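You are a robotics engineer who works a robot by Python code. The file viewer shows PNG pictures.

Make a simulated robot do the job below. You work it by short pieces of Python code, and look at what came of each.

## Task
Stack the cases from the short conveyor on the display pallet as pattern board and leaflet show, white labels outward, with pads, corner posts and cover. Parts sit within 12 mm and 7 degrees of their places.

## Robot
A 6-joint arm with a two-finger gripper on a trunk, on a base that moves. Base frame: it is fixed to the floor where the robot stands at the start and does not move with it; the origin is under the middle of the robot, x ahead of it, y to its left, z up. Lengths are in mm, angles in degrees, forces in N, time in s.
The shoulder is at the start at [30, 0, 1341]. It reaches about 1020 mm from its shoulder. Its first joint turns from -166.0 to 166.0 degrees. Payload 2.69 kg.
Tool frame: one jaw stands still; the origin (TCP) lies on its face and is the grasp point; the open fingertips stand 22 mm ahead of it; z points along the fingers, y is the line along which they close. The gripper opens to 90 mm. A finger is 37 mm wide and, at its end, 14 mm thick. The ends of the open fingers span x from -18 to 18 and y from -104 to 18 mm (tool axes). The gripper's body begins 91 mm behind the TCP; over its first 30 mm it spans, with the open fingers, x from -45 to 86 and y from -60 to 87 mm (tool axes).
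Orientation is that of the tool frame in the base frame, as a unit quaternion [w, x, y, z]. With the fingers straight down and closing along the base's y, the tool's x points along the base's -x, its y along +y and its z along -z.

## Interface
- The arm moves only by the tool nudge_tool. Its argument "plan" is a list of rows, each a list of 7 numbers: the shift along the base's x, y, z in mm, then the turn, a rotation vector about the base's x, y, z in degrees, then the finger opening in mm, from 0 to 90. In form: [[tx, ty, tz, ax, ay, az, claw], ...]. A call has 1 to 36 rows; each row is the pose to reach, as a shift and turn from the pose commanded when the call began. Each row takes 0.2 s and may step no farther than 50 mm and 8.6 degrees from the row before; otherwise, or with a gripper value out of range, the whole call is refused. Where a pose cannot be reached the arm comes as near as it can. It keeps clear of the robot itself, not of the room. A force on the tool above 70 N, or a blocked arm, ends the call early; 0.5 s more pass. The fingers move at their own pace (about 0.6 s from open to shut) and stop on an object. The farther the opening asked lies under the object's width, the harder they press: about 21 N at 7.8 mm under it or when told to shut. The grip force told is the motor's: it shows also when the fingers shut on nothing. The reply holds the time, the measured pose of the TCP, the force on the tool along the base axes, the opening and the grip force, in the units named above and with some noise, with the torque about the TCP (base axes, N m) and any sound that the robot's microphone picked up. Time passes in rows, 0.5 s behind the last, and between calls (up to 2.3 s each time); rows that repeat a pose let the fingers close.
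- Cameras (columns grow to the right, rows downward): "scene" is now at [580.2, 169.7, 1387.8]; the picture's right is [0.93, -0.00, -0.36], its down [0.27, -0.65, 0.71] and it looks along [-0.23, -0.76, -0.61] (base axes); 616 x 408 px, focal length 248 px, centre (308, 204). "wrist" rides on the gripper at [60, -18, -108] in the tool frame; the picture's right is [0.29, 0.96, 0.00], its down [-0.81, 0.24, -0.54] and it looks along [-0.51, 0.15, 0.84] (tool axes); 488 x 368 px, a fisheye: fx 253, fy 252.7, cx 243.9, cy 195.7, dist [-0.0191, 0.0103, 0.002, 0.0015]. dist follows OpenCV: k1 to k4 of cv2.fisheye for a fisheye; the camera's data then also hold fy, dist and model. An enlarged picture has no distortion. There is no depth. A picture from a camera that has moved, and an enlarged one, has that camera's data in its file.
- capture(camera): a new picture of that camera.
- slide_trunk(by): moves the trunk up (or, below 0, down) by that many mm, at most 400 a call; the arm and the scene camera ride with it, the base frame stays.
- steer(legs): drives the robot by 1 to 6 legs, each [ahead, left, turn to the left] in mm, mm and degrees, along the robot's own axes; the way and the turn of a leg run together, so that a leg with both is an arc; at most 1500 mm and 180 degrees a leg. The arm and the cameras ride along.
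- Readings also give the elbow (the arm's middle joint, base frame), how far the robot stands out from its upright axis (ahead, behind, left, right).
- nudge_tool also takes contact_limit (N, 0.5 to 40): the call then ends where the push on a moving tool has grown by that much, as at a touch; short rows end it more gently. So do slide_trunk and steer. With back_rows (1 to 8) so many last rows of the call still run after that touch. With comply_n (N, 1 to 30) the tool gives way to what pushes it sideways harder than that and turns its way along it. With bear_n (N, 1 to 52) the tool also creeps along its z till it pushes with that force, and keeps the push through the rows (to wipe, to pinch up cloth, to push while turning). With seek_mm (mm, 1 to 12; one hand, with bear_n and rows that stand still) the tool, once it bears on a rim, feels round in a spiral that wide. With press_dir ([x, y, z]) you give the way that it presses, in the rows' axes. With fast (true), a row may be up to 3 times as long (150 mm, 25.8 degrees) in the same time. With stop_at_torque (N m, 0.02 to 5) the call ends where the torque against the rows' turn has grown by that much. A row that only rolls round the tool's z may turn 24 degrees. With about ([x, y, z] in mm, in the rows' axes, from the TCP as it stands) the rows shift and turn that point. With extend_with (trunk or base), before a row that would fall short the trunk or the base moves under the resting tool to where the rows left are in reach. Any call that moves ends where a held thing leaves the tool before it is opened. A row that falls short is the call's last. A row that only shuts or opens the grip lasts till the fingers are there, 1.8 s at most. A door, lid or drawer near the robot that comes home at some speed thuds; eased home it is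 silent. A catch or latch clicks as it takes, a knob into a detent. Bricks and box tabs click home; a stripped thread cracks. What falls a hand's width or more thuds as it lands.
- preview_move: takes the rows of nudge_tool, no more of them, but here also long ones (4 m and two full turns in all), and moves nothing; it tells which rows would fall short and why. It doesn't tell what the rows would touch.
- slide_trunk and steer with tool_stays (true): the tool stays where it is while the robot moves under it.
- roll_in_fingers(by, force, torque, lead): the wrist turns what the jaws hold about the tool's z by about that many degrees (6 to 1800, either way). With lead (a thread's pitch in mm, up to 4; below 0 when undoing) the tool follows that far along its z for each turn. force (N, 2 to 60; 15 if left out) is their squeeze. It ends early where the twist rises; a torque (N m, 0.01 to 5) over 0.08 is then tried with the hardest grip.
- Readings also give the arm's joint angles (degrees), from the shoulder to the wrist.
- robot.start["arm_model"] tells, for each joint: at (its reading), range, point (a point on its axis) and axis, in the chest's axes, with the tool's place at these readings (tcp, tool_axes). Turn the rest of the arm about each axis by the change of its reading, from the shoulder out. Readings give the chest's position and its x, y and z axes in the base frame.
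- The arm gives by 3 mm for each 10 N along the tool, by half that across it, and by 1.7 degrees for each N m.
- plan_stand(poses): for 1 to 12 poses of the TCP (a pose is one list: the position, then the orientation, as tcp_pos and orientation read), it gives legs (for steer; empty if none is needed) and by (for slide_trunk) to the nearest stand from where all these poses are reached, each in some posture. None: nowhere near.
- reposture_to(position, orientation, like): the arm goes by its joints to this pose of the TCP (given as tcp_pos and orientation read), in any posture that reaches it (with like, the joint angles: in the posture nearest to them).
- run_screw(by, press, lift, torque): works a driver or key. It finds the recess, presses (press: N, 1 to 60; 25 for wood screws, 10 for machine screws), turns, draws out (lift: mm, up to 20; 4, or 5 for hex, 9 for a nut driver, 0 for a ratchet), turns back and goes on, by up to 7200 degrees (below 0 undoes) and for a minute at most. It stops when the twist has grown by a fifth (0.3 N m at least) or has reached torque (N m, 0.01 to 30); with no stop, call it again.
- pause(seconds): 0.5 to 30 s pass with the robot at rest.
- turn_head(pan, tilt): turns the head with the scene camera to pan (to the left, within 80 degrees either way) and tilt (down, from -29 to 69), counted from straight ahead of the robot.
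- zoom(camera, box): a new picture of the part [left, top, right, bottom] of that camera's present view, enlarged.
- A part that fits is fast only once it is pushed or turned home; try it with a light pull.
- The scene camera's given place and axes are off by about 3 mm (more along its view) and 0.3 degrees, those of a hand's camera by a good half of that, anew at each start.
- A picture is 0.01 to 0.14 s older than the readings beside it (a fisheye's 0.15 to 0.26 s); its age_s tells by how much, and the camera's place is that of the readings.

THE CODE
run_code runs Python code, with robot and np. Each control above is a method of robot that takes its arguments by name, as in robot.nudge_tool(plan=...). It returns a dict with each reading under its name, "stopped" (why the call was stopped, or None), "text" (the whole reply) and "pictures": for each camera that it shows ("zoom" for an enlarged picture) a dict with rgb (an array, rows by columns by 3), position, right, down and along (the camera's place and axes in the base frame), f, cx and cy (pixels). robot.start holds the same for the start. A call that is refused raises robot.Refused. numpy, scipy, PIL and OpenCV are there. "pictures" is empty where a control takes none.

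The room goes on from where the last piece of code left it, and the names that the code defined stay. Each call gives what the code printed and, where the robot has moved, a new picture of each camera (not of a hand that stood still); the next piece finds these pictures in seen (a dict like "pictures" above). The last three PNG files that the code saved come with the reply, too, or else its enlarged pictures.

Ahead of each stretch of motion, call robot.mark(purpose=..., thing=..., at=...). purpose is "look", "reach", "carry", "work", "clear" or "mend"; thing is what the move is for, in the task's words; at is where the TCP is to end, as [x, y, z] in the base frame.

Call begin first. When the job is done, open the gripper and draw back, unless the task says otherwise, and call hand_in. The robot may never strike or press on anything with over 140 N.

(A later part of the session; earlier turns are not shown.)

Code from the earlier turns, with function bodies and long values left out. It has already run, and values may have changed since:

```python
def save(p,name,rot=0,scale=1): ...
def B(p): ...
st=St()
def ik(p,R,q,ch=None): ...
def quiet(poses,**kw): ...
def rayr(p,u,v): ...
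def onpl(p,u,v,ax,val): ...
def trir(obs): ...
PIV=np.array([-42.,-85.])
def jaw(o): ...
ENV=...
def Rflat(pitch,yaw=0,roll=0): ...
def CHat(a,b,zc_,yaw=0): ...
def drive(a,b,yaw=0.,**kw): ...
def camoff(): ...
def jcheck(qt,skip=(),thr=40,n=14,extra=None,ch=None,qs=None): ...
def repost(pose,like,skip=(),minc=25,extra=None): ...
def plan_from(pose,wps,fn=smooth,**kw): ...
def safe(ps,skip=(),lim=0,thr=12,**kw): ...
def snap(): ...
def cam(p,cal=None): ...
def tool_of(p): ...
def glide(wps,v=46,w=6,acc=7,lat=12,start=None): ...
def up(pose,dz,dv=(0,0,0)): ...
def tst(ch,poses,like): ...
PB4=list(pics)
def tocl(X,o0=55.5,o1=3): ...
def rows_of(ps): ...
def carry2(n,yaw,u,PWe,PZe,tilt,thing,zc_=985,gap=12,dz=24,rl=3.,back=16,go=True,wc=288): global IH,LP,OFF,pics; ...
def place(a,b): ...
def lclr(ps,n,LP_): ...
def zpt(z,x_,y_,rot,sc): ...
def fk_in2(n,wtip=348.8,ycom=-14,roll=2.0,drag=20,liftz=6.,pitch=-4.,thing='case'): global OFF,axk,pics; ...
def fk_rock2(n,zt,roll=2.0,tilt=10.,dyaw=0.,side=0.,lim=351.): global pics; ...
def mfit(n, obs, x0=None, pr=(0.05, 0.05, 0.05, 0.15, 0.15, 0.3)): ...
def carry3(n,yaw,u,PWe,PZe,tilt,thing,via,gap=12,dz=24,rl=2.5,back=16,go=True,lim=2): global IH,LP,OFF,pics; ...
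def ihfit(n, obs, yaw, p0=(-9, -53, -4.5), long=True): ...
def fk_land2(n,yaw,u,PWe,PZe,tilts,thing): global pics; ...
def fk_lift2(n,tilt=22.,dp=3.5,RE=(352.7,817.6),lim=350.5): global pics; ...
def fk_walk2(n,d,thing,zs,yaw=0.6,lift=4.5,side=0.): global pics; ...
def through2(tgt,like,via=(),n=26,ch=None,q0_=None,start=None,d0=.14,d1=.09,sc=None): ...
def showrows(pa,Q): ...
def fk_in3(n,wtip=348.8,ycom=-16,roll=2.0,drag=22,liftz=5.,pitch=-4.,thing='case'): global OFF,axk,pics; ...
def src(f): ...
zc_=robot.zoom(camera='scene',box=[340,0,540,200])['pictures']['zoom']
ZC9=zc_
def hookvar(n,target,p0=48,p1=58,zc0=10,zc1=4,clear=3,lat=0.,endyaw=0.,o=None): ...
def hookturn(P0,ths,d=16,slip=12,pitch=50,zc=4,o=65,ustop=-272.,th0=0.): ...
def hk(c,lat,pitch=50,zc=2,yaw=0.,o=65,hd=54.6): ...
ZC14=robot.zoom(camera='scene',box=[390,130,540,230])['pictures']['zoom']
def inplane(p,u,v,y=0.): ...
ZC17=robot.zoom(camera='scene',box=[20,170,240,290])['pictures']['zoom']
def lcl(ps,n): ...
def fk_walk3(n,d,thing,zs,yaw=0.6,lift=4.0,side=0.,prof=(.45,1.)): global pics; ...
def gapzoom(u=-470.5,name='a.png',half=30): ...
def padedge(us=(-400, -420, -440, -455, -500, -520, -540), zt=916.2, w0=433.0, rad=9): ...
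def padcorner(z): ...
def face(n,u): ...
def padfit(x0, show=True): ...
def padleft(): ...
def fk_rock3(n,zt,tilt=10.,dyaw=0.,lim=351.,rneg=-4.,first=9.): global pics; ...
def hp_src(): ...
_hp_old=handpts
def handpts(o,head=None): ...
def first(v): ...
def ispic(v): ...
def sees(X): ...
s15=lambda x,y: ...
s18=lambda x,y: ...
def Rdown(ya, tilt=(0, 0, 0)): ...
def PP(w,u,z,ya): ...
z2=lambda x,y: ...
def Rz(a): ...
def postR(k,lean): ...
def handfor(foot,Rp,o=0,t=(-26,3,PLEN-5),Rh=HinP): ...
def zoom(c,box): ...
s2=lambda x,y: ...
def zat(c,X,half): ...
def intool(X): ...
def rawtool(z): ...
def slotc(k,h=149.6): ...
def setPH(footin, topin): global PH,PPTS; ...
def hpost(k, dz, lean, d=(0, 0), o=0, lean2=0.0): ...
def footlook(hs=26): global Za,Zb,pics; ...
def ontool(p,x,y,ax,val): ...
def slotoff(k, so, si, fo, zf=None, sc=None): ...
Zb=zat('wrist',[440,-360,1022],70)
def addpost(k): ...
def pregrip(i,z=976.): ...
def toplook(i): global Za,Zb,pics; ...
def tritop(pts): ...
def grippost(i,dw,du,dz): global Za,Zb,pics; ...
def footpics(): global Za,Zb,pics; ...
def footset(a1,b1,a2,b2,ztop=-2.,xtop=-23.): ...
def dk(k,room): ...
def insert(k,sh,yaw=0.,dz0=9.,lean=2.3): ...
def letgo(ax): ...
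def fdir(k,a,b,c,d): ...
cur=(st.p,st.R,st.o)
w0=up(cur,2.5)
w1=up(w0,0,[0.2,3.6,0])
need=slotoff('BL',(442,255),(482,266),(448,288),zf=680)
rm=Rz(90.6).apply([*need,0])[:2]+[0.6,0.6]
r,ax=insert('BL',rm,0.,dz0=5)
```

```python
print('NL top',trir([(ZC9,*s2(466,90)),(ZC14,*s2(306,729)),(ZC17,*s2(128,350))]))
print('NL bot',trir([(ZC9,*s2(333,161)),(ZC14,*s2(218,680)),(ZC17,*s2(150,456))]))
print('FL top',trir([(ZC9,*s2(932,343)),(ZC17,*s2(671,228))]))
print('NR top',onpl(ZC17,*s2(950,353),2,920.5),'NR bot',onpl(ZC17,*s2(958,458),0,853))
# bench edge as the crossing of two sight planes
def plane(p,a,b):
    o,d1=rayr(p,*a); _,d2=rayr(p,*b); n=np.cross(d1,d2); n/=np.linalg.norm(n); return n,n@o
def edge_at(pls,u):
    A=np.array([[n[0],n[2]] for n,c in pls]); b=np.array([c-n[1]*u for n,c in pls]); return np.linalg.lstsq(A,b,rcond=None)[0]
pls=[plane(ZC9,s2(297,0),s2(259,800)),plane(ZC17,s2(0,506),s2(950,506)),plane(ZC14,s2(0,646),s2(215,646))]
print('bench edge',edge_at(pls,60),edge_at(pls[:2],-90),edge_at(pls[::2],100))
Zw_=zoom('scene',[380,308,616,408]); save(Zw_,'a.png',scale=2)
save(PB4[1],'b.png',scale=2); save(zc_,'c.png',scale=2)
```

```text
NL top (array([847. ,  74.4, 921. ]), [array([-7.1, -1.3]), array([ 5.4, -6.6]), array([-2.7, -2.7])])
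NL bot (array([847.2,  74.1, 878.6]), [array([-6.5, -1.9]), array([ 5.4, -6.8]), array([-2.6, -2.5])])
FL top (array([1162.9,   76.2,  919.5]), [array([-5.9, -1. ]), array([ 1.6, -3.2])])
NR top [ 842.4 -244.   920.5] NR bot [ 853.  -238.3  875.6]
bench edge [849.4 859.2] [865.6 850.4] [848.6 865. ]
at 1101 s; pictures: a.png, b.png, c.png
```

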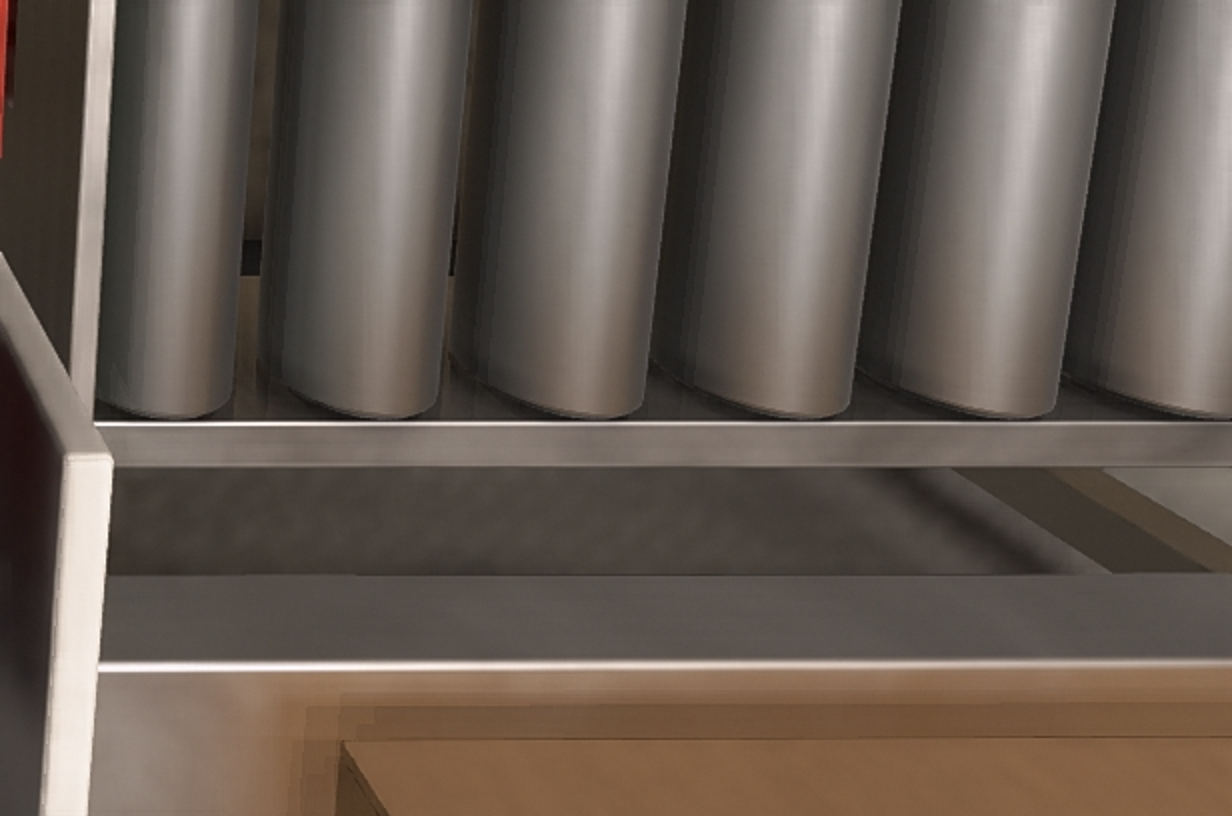

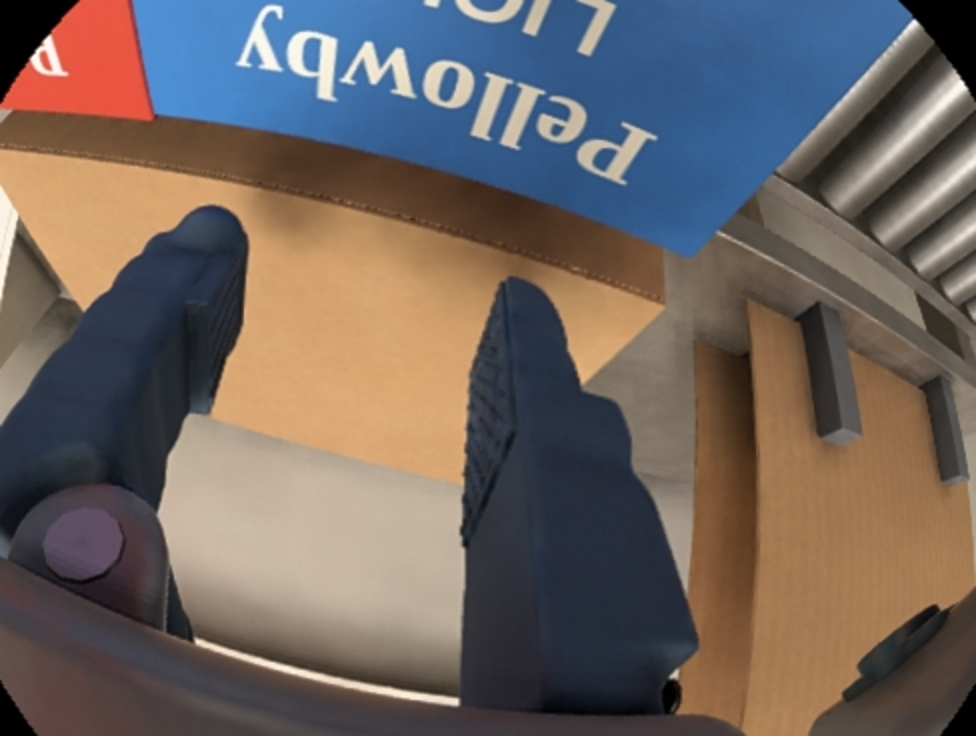

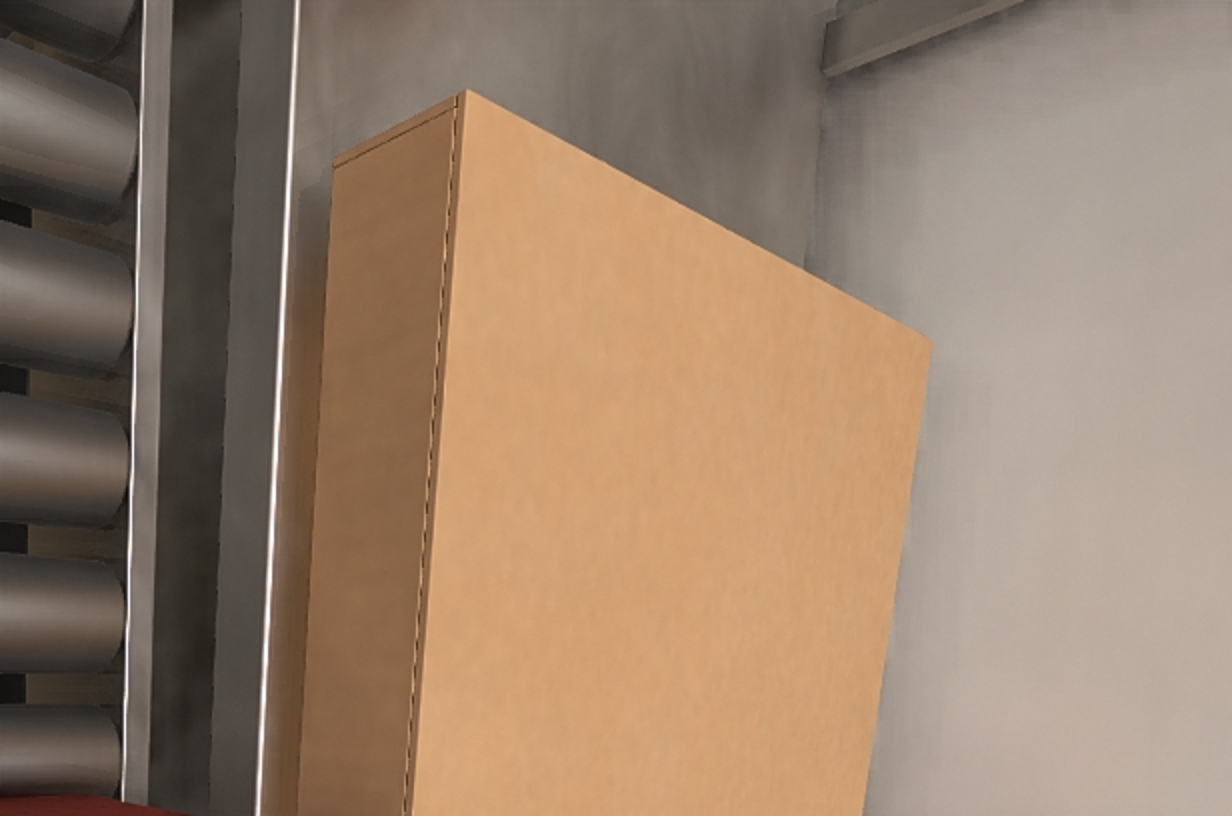

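```python
RC=Rflat(0,0,90)
def CP(w,u,z,o=48,pitch=0,yaw=0): return (B([w,u,z]),Rflat(pitch,yaw,90),o)
for bw,bu,cz in [(-100,-300,1170),(-110,-280,1100),(-130,-300,1050),(-120,-250,1170),(-150,-280,1000)]:
    ch=CHat(bw,bu,cz,-1.1)
    print(bw,bu,cz,tst(ch,{'pre':CP(760,-84,940),'grip':CP(838,-84,922),'lift':CP(830,-84,1010),'back':CP(560,-110,1100),'mid':CP(470,-300,1105),'over':CP(405,-498,1100),'set':CP(405,-498,1036),'off':CP(350,-498,1036)},[[0,30,0,100,0,-45,90],[0,30,0,100,0,-45,-90]]))
P0,L0=handpts(48); X=P0[L0=='mov']; print(sorted({(round(p[2]),round(p[1],1)) for p in X})[::-1][:24]); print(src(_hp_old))
```

```text
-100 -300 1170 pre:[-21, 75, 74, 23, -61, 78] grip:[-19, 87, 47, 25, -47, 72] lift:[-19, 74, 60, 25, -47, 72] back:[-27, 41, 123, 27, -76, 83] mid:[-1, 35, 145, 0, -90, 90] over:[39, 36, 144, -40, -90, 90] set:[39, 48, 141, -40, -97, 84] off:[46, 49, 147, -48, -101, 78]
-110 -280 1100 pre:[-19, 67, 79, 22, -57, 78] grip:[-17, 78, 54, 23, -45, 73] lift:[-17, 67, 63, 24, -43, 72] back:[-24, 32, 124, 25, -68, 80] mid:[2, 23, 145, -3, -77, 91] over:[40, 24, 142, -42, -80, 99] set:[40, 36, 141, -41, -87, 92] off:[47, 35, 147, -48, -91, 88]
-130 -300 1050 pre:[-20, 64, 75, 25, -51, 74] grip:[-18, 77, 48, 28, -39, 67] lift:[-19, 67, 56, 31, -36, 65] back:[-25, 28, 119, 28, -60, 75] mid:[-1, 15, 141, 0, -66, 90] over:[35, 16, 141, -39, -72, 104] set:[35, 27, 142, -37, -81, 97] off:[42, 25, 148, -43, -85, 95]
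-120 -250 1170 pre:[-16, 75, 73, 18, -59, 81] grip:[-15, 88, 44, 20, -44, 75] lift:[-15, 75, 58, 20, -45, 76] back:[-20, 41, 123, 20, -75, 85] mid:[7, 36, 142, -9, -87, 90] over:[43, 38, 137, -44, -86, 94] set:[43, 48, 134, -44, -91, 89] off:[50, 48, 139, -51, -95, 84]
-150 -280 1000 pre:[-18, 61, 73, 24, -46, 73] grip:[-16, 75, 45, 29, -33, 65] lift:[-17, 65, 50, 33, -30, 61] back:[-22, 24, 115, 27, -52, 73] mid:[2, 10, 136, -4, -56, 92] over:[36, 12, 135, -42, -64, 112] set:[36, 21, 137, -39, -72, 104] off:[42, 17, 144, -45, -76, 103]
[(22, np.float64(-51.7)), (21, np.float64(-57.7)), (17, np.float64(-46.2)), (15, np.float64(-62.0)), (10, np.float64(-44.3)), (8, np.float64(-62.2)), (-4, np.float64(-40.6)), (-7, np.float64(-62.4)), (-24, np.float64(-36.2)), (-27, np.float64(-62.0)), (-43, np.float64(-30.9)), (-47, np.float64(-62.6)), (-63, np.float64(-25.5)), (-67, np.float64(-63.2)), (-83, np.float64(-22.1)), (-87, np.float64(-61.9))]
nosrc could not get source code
at 1101 s; pictures: none, as the robot has not moved
```

```python
for bw,bu,cz in [(50,-150,1170),(50,-200,1100),(40,-120,1100),(50,-100,1170),(0,-200,1100),(-160,-220,1100)]:
    ch=CHat(bw,bu,cz,-1.1)
    print(bw,bu,cz,tst(ch,{'pre':CP(760,-84,940),'grip':CP(838,-84,922),'lift':CP(830,-84,1010),'back':CP(600,-100,1100,yaw=-15),'mid':CP(540,-200,1105,yaw=-55),'over':CP(572,-330,1100,yaw=-89.4),'set':CP(572,-330,1036,yaw=-89.4),'off':CP(572,-270,1036,yaw=-89.4),'Fset':CP(405,-498,1036)},[[0,30,0,100,0,-45,90],[0,30,0,100,80,-90,45]]))
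```

```text
50 -150 1170 pre:[-10, 65, 112, 9, -86, 89] grip:[-8, 70, 96, 8, -76, 88] lift:[-9, 58, 104, 8, -72, 88] back:[-22, 36, 144, 36, -90, 90] mid:[-25, 37, 137, 79, -89, 84] over:[-8, 45, 113, 96, -92, 68] set:[-8, 53, 110, 96, -92, 73] off:[-15, 54, 108, 102, -94, 72] Fset:[75, 48, 133, -76, -90, 88]
50 -200 1100 pre:[-16, 55, 115, 15, -80, 87] grip:[-14, 61, 100, 13, -71, 86] lift:[-14, 50, 106, 14, -66, 84] back:[-30, 25, 141, 45, -80, 80] mid:[-32, 27, 134, 86, -89, 71] over:[-14, 37, 112, 100, -96, 60] set:[-14, 45, 111, 101, -95, 66] off:[-20, 46, 108, 107, -98, 65] Fset:[73, 35, 144, -74, -90, 91]
40 -120 1100 pre:[-6, 55, 116, 5, -81, 89] grip:[-5, 61, 100, 4, -71, 89] lift:[-5, 50, 106, 4, -66, 88] back:[-17, 23, 145, 31, -80, 84] mid:[-20, 25, 138, 75, -85, 74] over:[-4, 37, 112, 92, -91, 59] set:[-4, 45, 111, 93, -91, 66] off:[-11, 45, 110, 99, -94, 66] Fset:[74, 38, 131, -76, -87, 100]
50 -100 1170 pre:[-3, 64, 113, 2, -87, 90] grip:[-3, 70, 97, 2, -76, 90] lift:[-3, 58, 105, 2, -73, 89] back:[-13, 36, 146, 27, -92, 91] mid:[-18, 36, 140, 72, -89, 86] over:[-2, 45, 113, 90, -90, 68] set:[-2, 53, 111, 90, -90, 74] off:[-9, 53, 110, 97, -92, 73] Fset:[77, 49, 126, -78, -89, 95]
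0 -200 1100 pre:[-15, 57, 106, 14, -74, 86] grip:[-13, 64, 90, 13, -65, 84] lift:[-13, 54, 96, 14, -60, 83] back:[-27, 28, 134, 42, -76, 78] mid:[-29, 30, 127, 83, -87, 67] over:[-13, 42, 102, 99, -96, 54] set:[-13, 49, 102, 99, -95, 60] off:[-19, 50, 98, 104, -99, 59] Fset:[64, 36, 141, -65, -89, 93]
-160 -220 1100 pre:[-13, 70, 70, 15, -51, 80] grip:[-12, 86, 37, 19, -34, 74] lift:[-12, 73, 50, 19, -34, 74] back:[-21, 40, 106, 40, -63, 69] mid:[-23, 44, 97, 80, -82, 51] over:[-12, 61, 61, 95, -98, 32] set:[-12, 67, 60, 96, -98, 37] off:[-16, 69, 55, 98, -102, 35] Fset:[42, 39, 128, -44, -81, 99]
at 1101 s; pictures: none, as the robot has not moved
```

```python
op,w1=letgo(ax); w1=up(w1,0,ax*22); addpost('BL')
robot.mark(purpose='clear',thing='corner post',at=list(map(float,w1[0])))
r=quiet([op,op]+plan_from(op,[w1],v=18,acc=5))
pics=snap(); PBL=pics; Za=zat('scene',[700,-370,1022],60); save(Za,'a.png',scale=2); save(pics[0],'b.png',scale=2); save(pics[1],'c.png',scale=2)
```

```text
tcp [ 740.4 -370.9 1086.3] cmd [ 738.8 -372.5 1086.3] F [-0.4 -0.6  0.8] T [-28.  30. -40.] o 20.0 g 0.1
at 1103 s; pictures: scene, wrist, a.png, b.png, c.png
```

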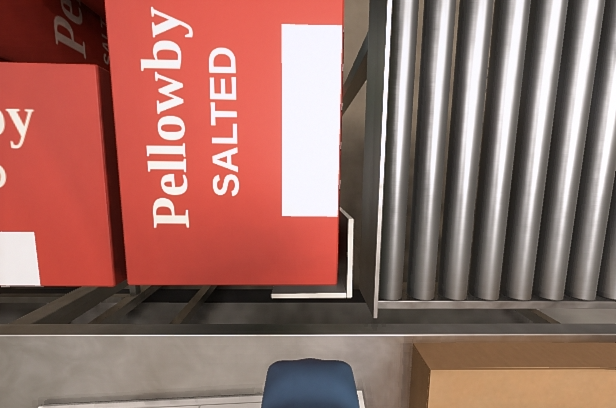

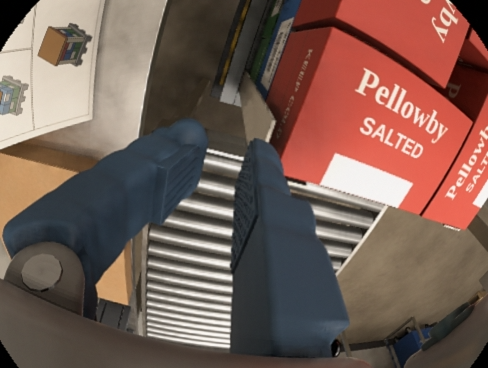

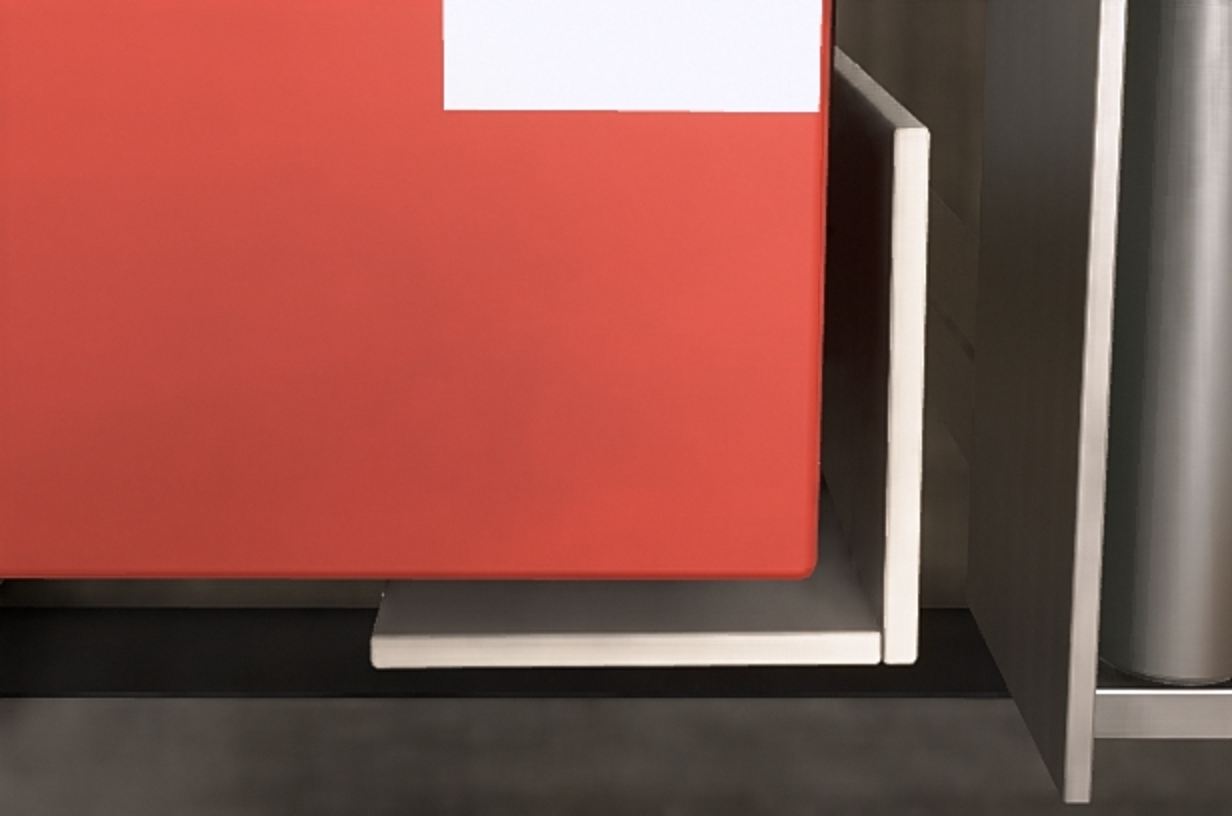

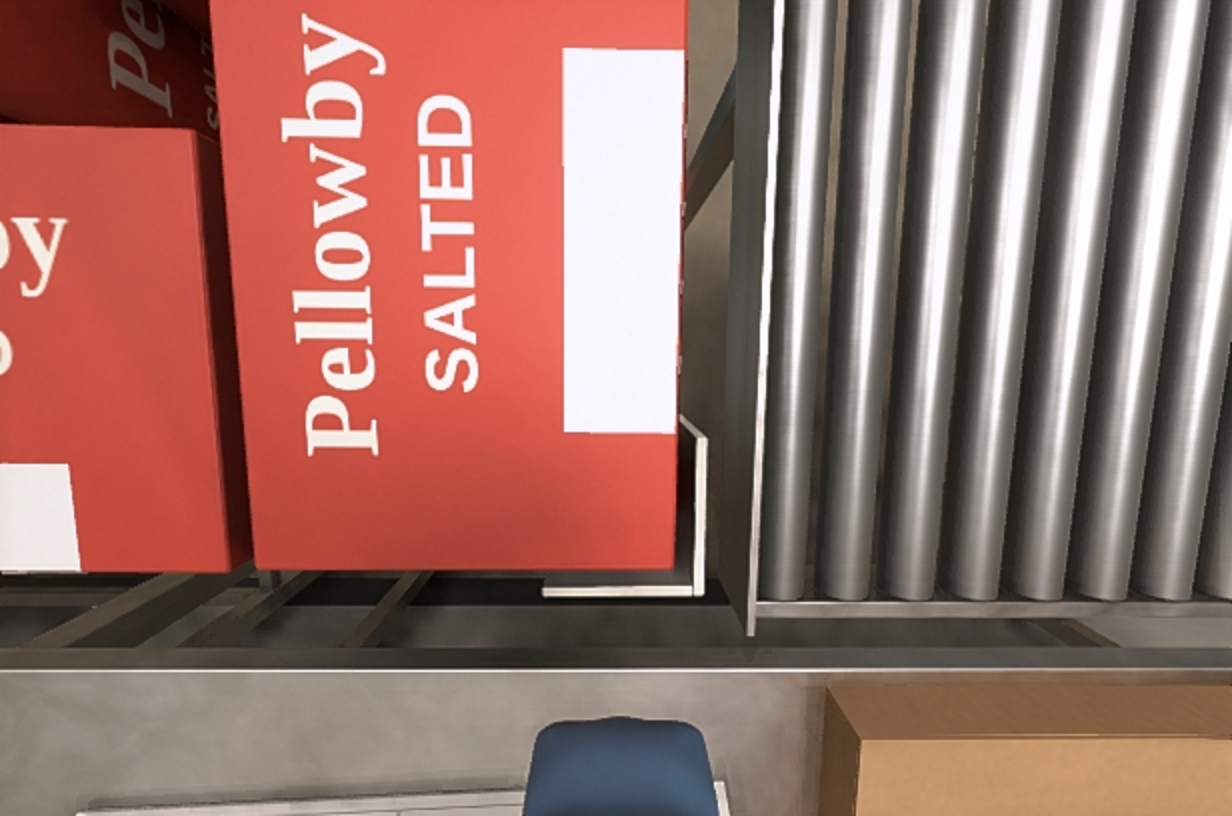

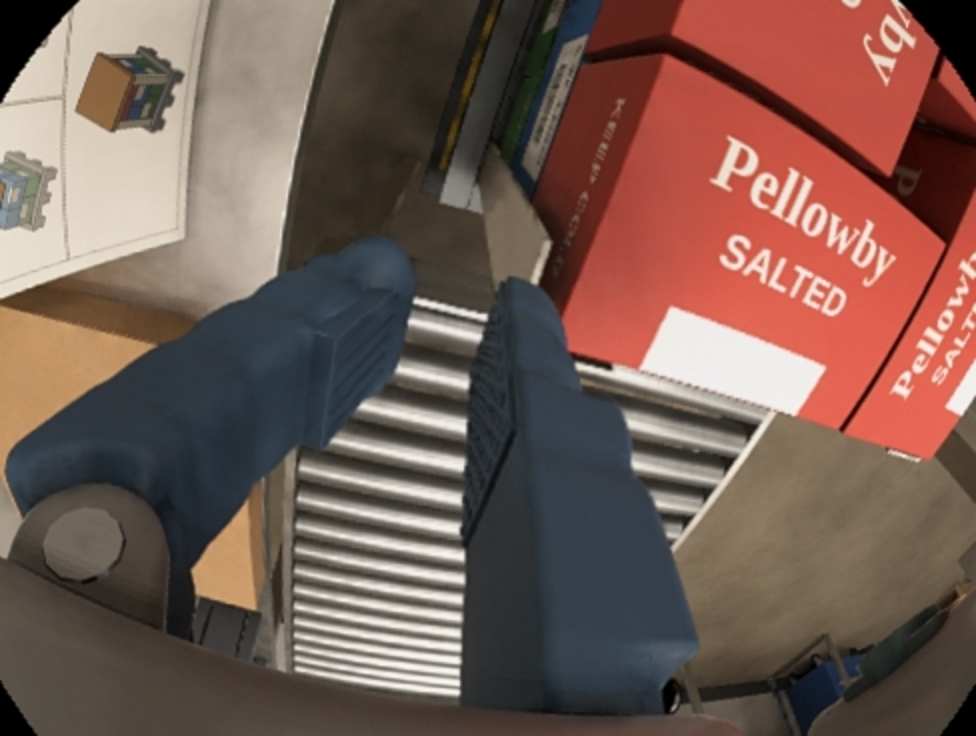

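```python
print('BL post corner',onpl(Za,*s2(918,664),2,1022),'R1 corner',onpl(Za,*s2(817,579),2,1033.3))
print('cover NR top',onpl(pics[0],*s2(860,738),2,920.7),onpl(pics[0],*s2(1230,738),2,920.7),'bot',onpl(pics[0],*s2(828,686),2,878.3),'bench',onpl(pics[0],*s2(900,670),2,860))
ENV['cover']=(np.array([1007,-84,899.7,0,0,0]),np.array([316,316,42.5]))
pre=CP(700,-84,975,o=20); chn=CHat(10,-150,1170,-1.1); qt,e=ik(pre[0],pre[1],np.array([-8,60,0,115,8,-85,88.]),chn); print(qt,e,jcheck(qt,ch=chn,thr=80))
assert min(jcheck(qt,ch=chn,thr=200).values())>30
robot.mark(purpose='reach',thing='cover',at=list(map(float,CP(838,-84,922)[0])))
r=drive(10,-150)
r=repost(pre,qt,minc=30)
pics=snap(); PCV=pics; save(pics[0],'a.png',scale=2); save(pics[1],'b.png',scale=2,rot=90)
```

```text
BL post corner [ 722.5 -343.8 1022. ] R1 corner [ 709.6 -354.4 1033.3]
cover NR top [ 855.3 -235.9  920.7] [854.6 -34.2 920.7] bot [ 856.7 -234.1  878.3] bench [ 858.6 -178.1  860. ]
[-10.2  59.1   0.  118.    9.1 -86.9  89.5] 7.236954256355842e-13 {'conv': 73, 'bench': 66, 'cover': 31, 'roll': 69}
base [   8.3 -148.1   -0.9] tcp [ 696.9   13.8 1085.6] F [-0.1 -0.1  0.2] 
repost to [-10.  59.   0. 118.   9. -87.  89.] {'cover': 31}
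tcp [700.3 -83.5 975.8] [-9.9, 58.3, 0.0, 119.0, 8.8, -87.4, 89.7]
at 1111 s; pictures: scene, wrist, a.png, b.png
```

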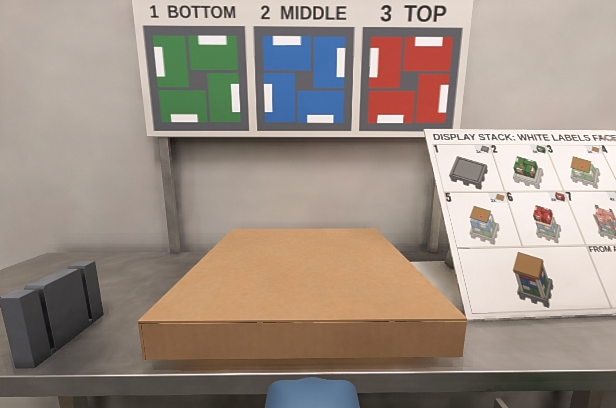

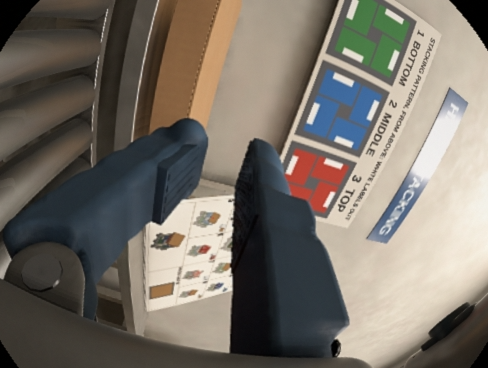

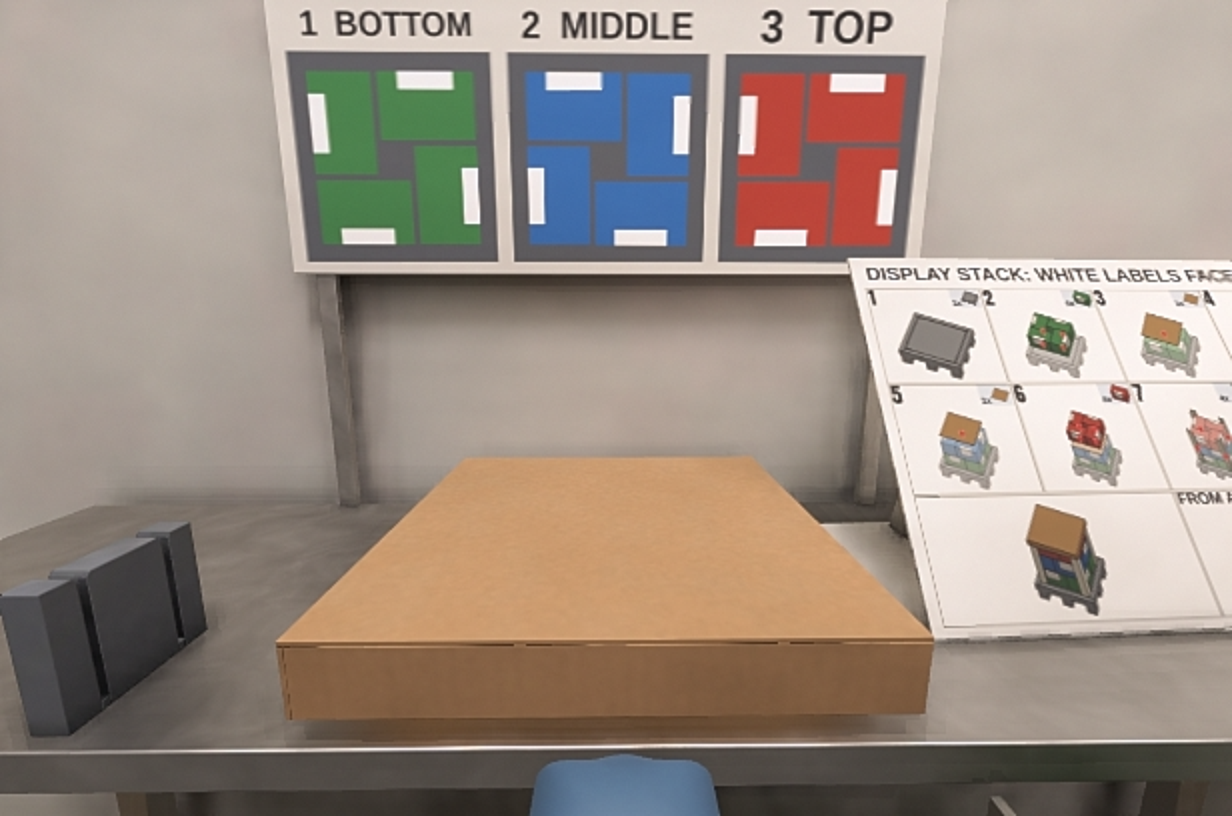

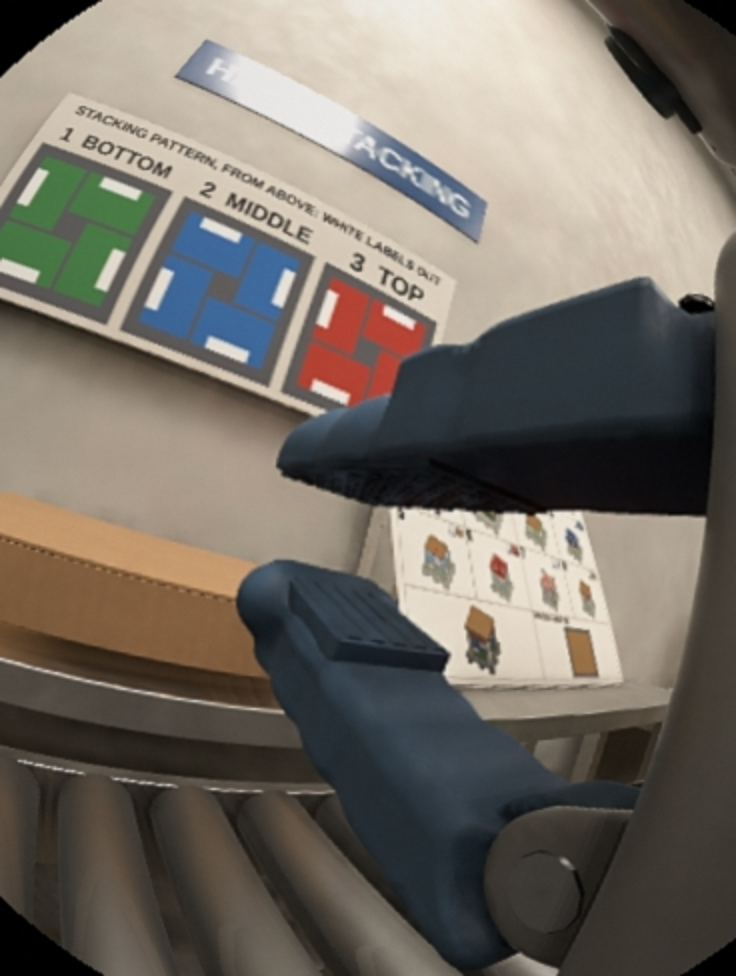

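```python
Za=zoom('scene',[125,290,305,408]); Za2=zoom('scene',[320,290,500,408]); Zb=zoom('wrist',[105,0,245,140])
save(Za,'a.png',scale=2); save(Za2,'b.png',scale=2); save(Zb,'c.png',scale=2)
```

```text
at 1111 s; pictures: a.png, b.png, c.png
```

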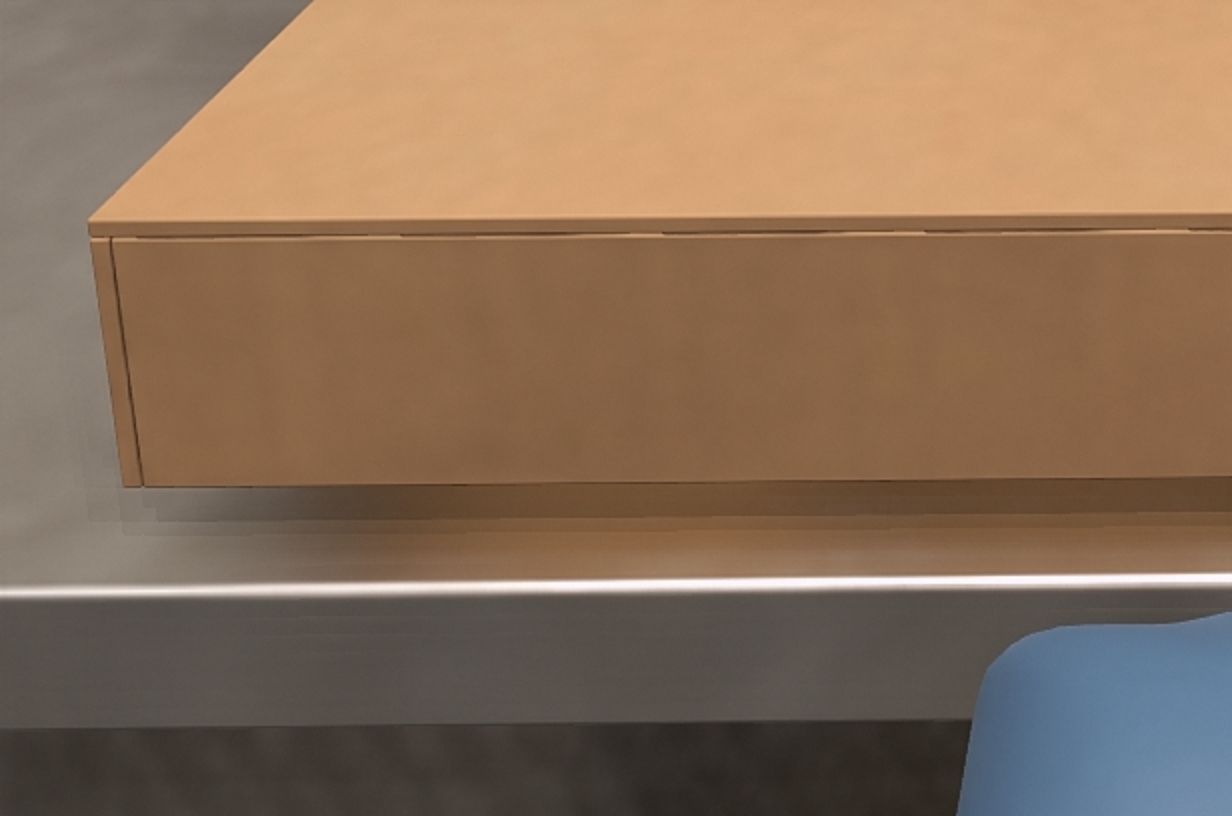

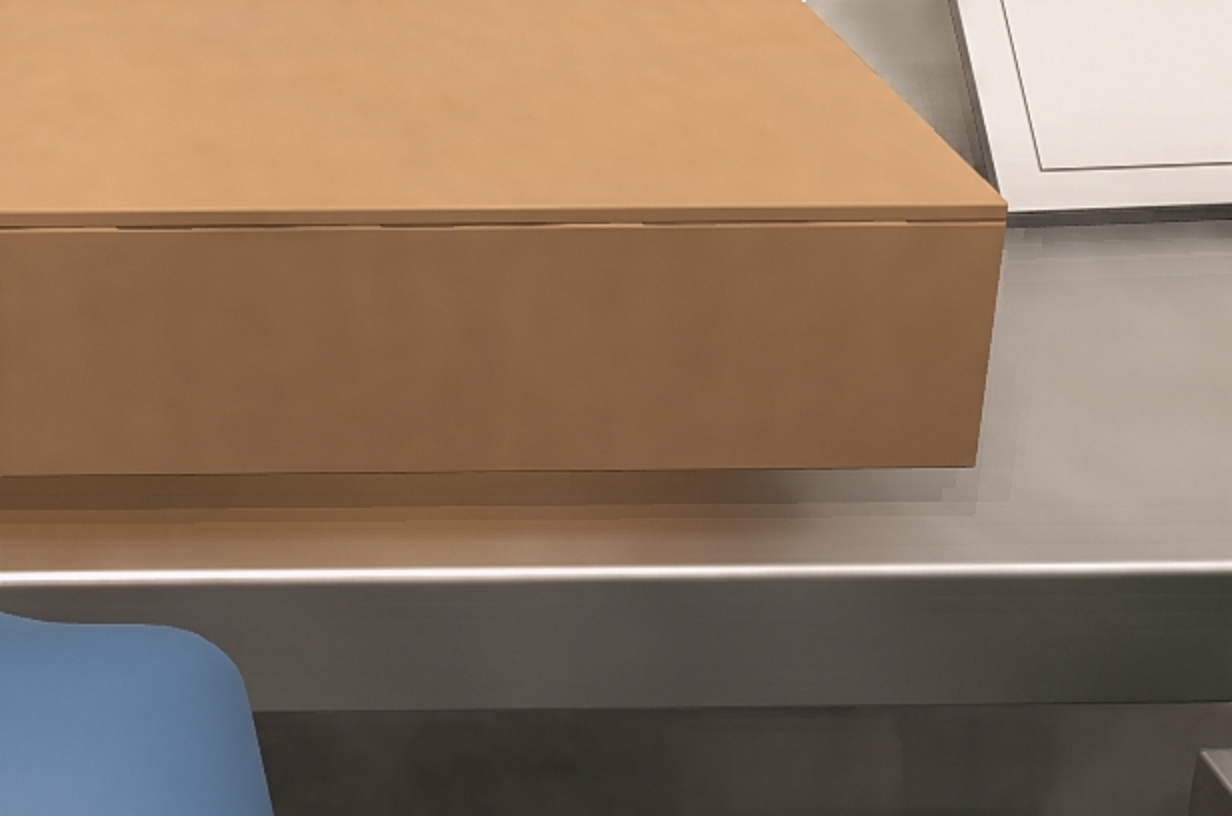

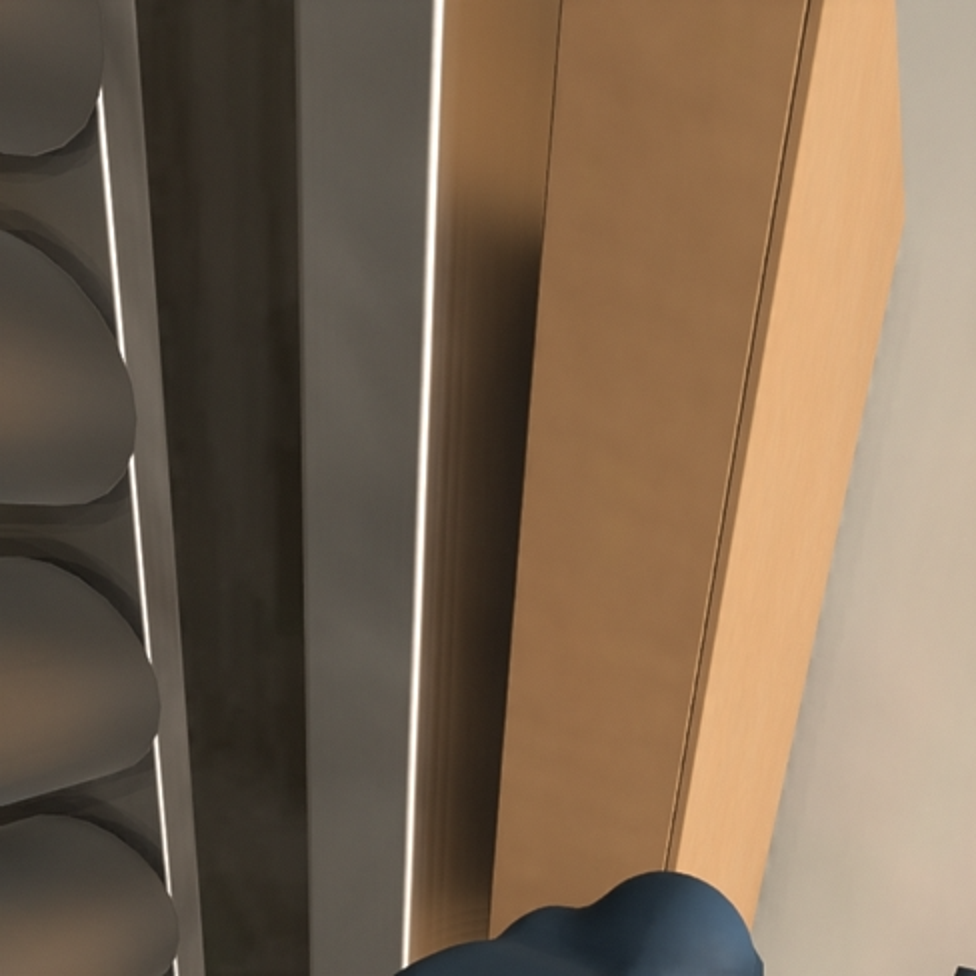

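```python
def plane2(pa_,a,pb_,b):
    o,d1=rayr(pa_,*a); _,d2=rayr(pb_,*b); n=np.cross(d1,d2); n/=np.linalg.norm(n); return n,n@o
for nm,a,b,c,d in [('top',(89,220),(1006,203),(825,0),(679,870)),('bot',(124,487),(975,467),(562,0),(489,935)),('bench',(0,593),(1230,567),(438,0),(405,960))]:
    pls=[plane2(Za,s2(*a),Za2,s2(*b)),plane(Zb,s2(*c),s2(*d))]; print(nm,[edge_at(pls,u) for u in (0,-84,-150)])
zt=920.7
cs=[onpl(Za,*s2(89,220),2,zt),onpl(Za2,*s2(1006,203),2,zt),onpl(pics[0],*s2(753,458),2,zt),onpl(pics[0],*s2(465,458),2,zt)]; print(np.array(cs),[np.linalg.norm(cs[i]-cs[i-1]).round(1) for i in range(4)], camoff())
Zf=zoom('wrist',[60,90,250,280]); save(Zf,'a.png',scale=2)
```

```text
top [array([852.3, 918.9]), array([852. , 919.5]), array([851.9, 920. ])]
bot [array([851.9, 876.1]), array([852.2, 876.3]), array([852.5, 876.5])]
bench [array([856. , 854.4]), array([856.4, 854.6]), array([856.7, 854.7])]
[[ 849.2   76.7  920.7]
 [ 851.5 -237.   920.7]
 [1155.1 -233.1  920.7]
 [1156.    78.4  920.7]] [np.float64(306.8), np.float64(313.8), np.float64(303.6), np.float64(311.5)] [1.1 1.6 0.7]
at 1111 s; pictures: a.png
```

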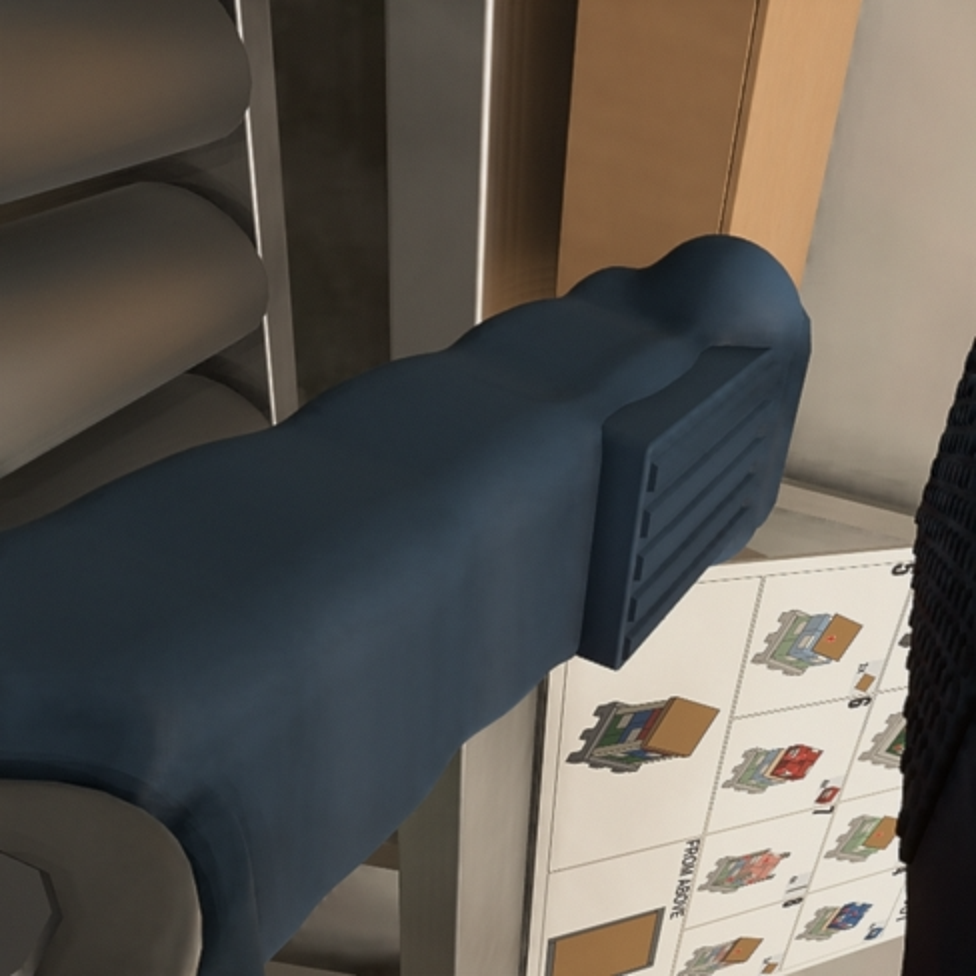

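```python
def reopen(P,o0,o1):
    a0=np.arctan2(*jaw(o0)); a1=np.arctan2(*jaw(o1)); d=a1-a0; v=P[1:]-PIV
    return PIV+np.array([v[0]*np.cos(d)+v[1]*np.sin(d),-v[0]*np.sin(d)+v[1]*np.cos(d)])
for nm,xy,xx in [('pad root',(648,446),15.5),('pad front',(770,349),15.5),('pad front base',(712,347),15.5),('pad root base',(604,425),15.5),('bulb in',(808,318),15),('bulb tip2',(780,262),16),('bulb tip',(722,235),16),('bulb out',(665,252),16),('neck',(642,267),16),('o1',(600,268),16),('o2',(565,296),16),('o3',(500,312),16),('o4',(450,348),16),('o5',(350,378),16),('o6',(280,425),16),('far pad root',(618,668),-15.5),('far pad front',(762,530),-15.5)]:
    P=ontool(Zf,*s2(*xy),0,xx); print(nm,P,reopen(P,20,43),reopen(P,20,49))
```

```text
pad root [ 15.5 -32.5 -28.7] [-46.3 -28. ] [-49.9 -28.4]
pad front [ 15.5 -26.2  -0.2] [-47.1   1.1] [-52.5   0.6]
pad front base [ 15.5 -32.   -4. ] [-51.9  -4. ] [-56.9  -4.8]
pad root base [ 15.5 -36.8 -27. ] [-51.  -27.5] [-54.6 -28.2]
bulb in [ 15.  -23.5  14. ] [-48.   15.6] [-54.3  15. ]
bulb tip2 [ 16.  -29.7  29.2] [-57.6  28.8] [-64.7  27.6]
bulb tip [ 16.  -38.7  33.4] [-67.3  30.7] [-74.6  28.9]
bulb out [ 16.  -43.3  19.9] [-68.5  16.5] [-74.9  14.6]
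neck [ 16.  -44.2  12.4] [-67.6   9. ] [-73.5   7.2]
o1 [ 16.  -48.    8.2] [-70.3   4. ] [-75.8   2. ]
o2 [ 16.  -48.4  -2.6] [-68.1  -6.6] [-73.   -8.4]
o3 [ 16.  -52.1 -11. ] [-69.6 -15.6] [-73.9 -17.5]
o4 [ 16.  -52.5 -21.4] [-67.5 -25.8] [-71.2 -27.5]
o5 [ 16.  -56.3 -31.1] [-68.9 -36.2] [-71.9 -38. ]
o6 [ 16.  -56.7 -40.4] [-67.  -45.2] [-69.4 -46.9]
far pad root [-15.5 -33.1 -23.5] [-48.2 -23.2] [-52.1 -23.7]
far pad front [-15.5 -23.   10.4] [-46.5  12.2] [-52.7  11.7]
at 1111 s; pictures: none, as the robot has not moved
```

```python
ENV['cover']=(np.array([1010,-80.3,897.9,0,0,0]),np.array([316,316,43.2])); ENV['bench']=(np.array([1130,-20,840.5,0,0,0]),np.array([548,1240,30.]))
OFF=np.array([1,1.5,0.7])
wp=[CP(755,-80,938,40),CP(795,-79,923,47),CP(820,-79,922.2,47)]
pa=glide(wp,v=26,acc=7); safe(pa,thr=30,lim=4); r=quiet(pa+[pa[-1]])
pics=snap(); print(camoff(),tool_of(pics[1])[1].round(4).tolist())
Zb=zoom('wrist',[90,60,290,260]); Za=zoom('scene',[220,280,413,408]); save(Zb,'b.png',scale=2,rot=90); save(Za,'a.png',scale=2)
```

```text
rows 9 ikerr 0.0 jmargin 28 minJ5 73 maxdq 5 qend [ -9.  71.   0.  91.   8. -73.  88.] near {'bench': (17.8, 'mov', 8), 'cover': (8.4, 'fix', 8)}
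tcp [819.3 -78.7 922. ] cmd [820.  -79.  922.2] F [ 0.1 -0.3 -0.1] T [22. -3. 30.] o 46.4 g 0.0 
[1.7 1.  1.3] [[0.0041, 0.0016, 1.0], [1.0, -0.0002, -0.0041], [0.0002, 1.0, -0.0016]]
at 1113 s; pictures: scene, wrist, b.png, a.png
```

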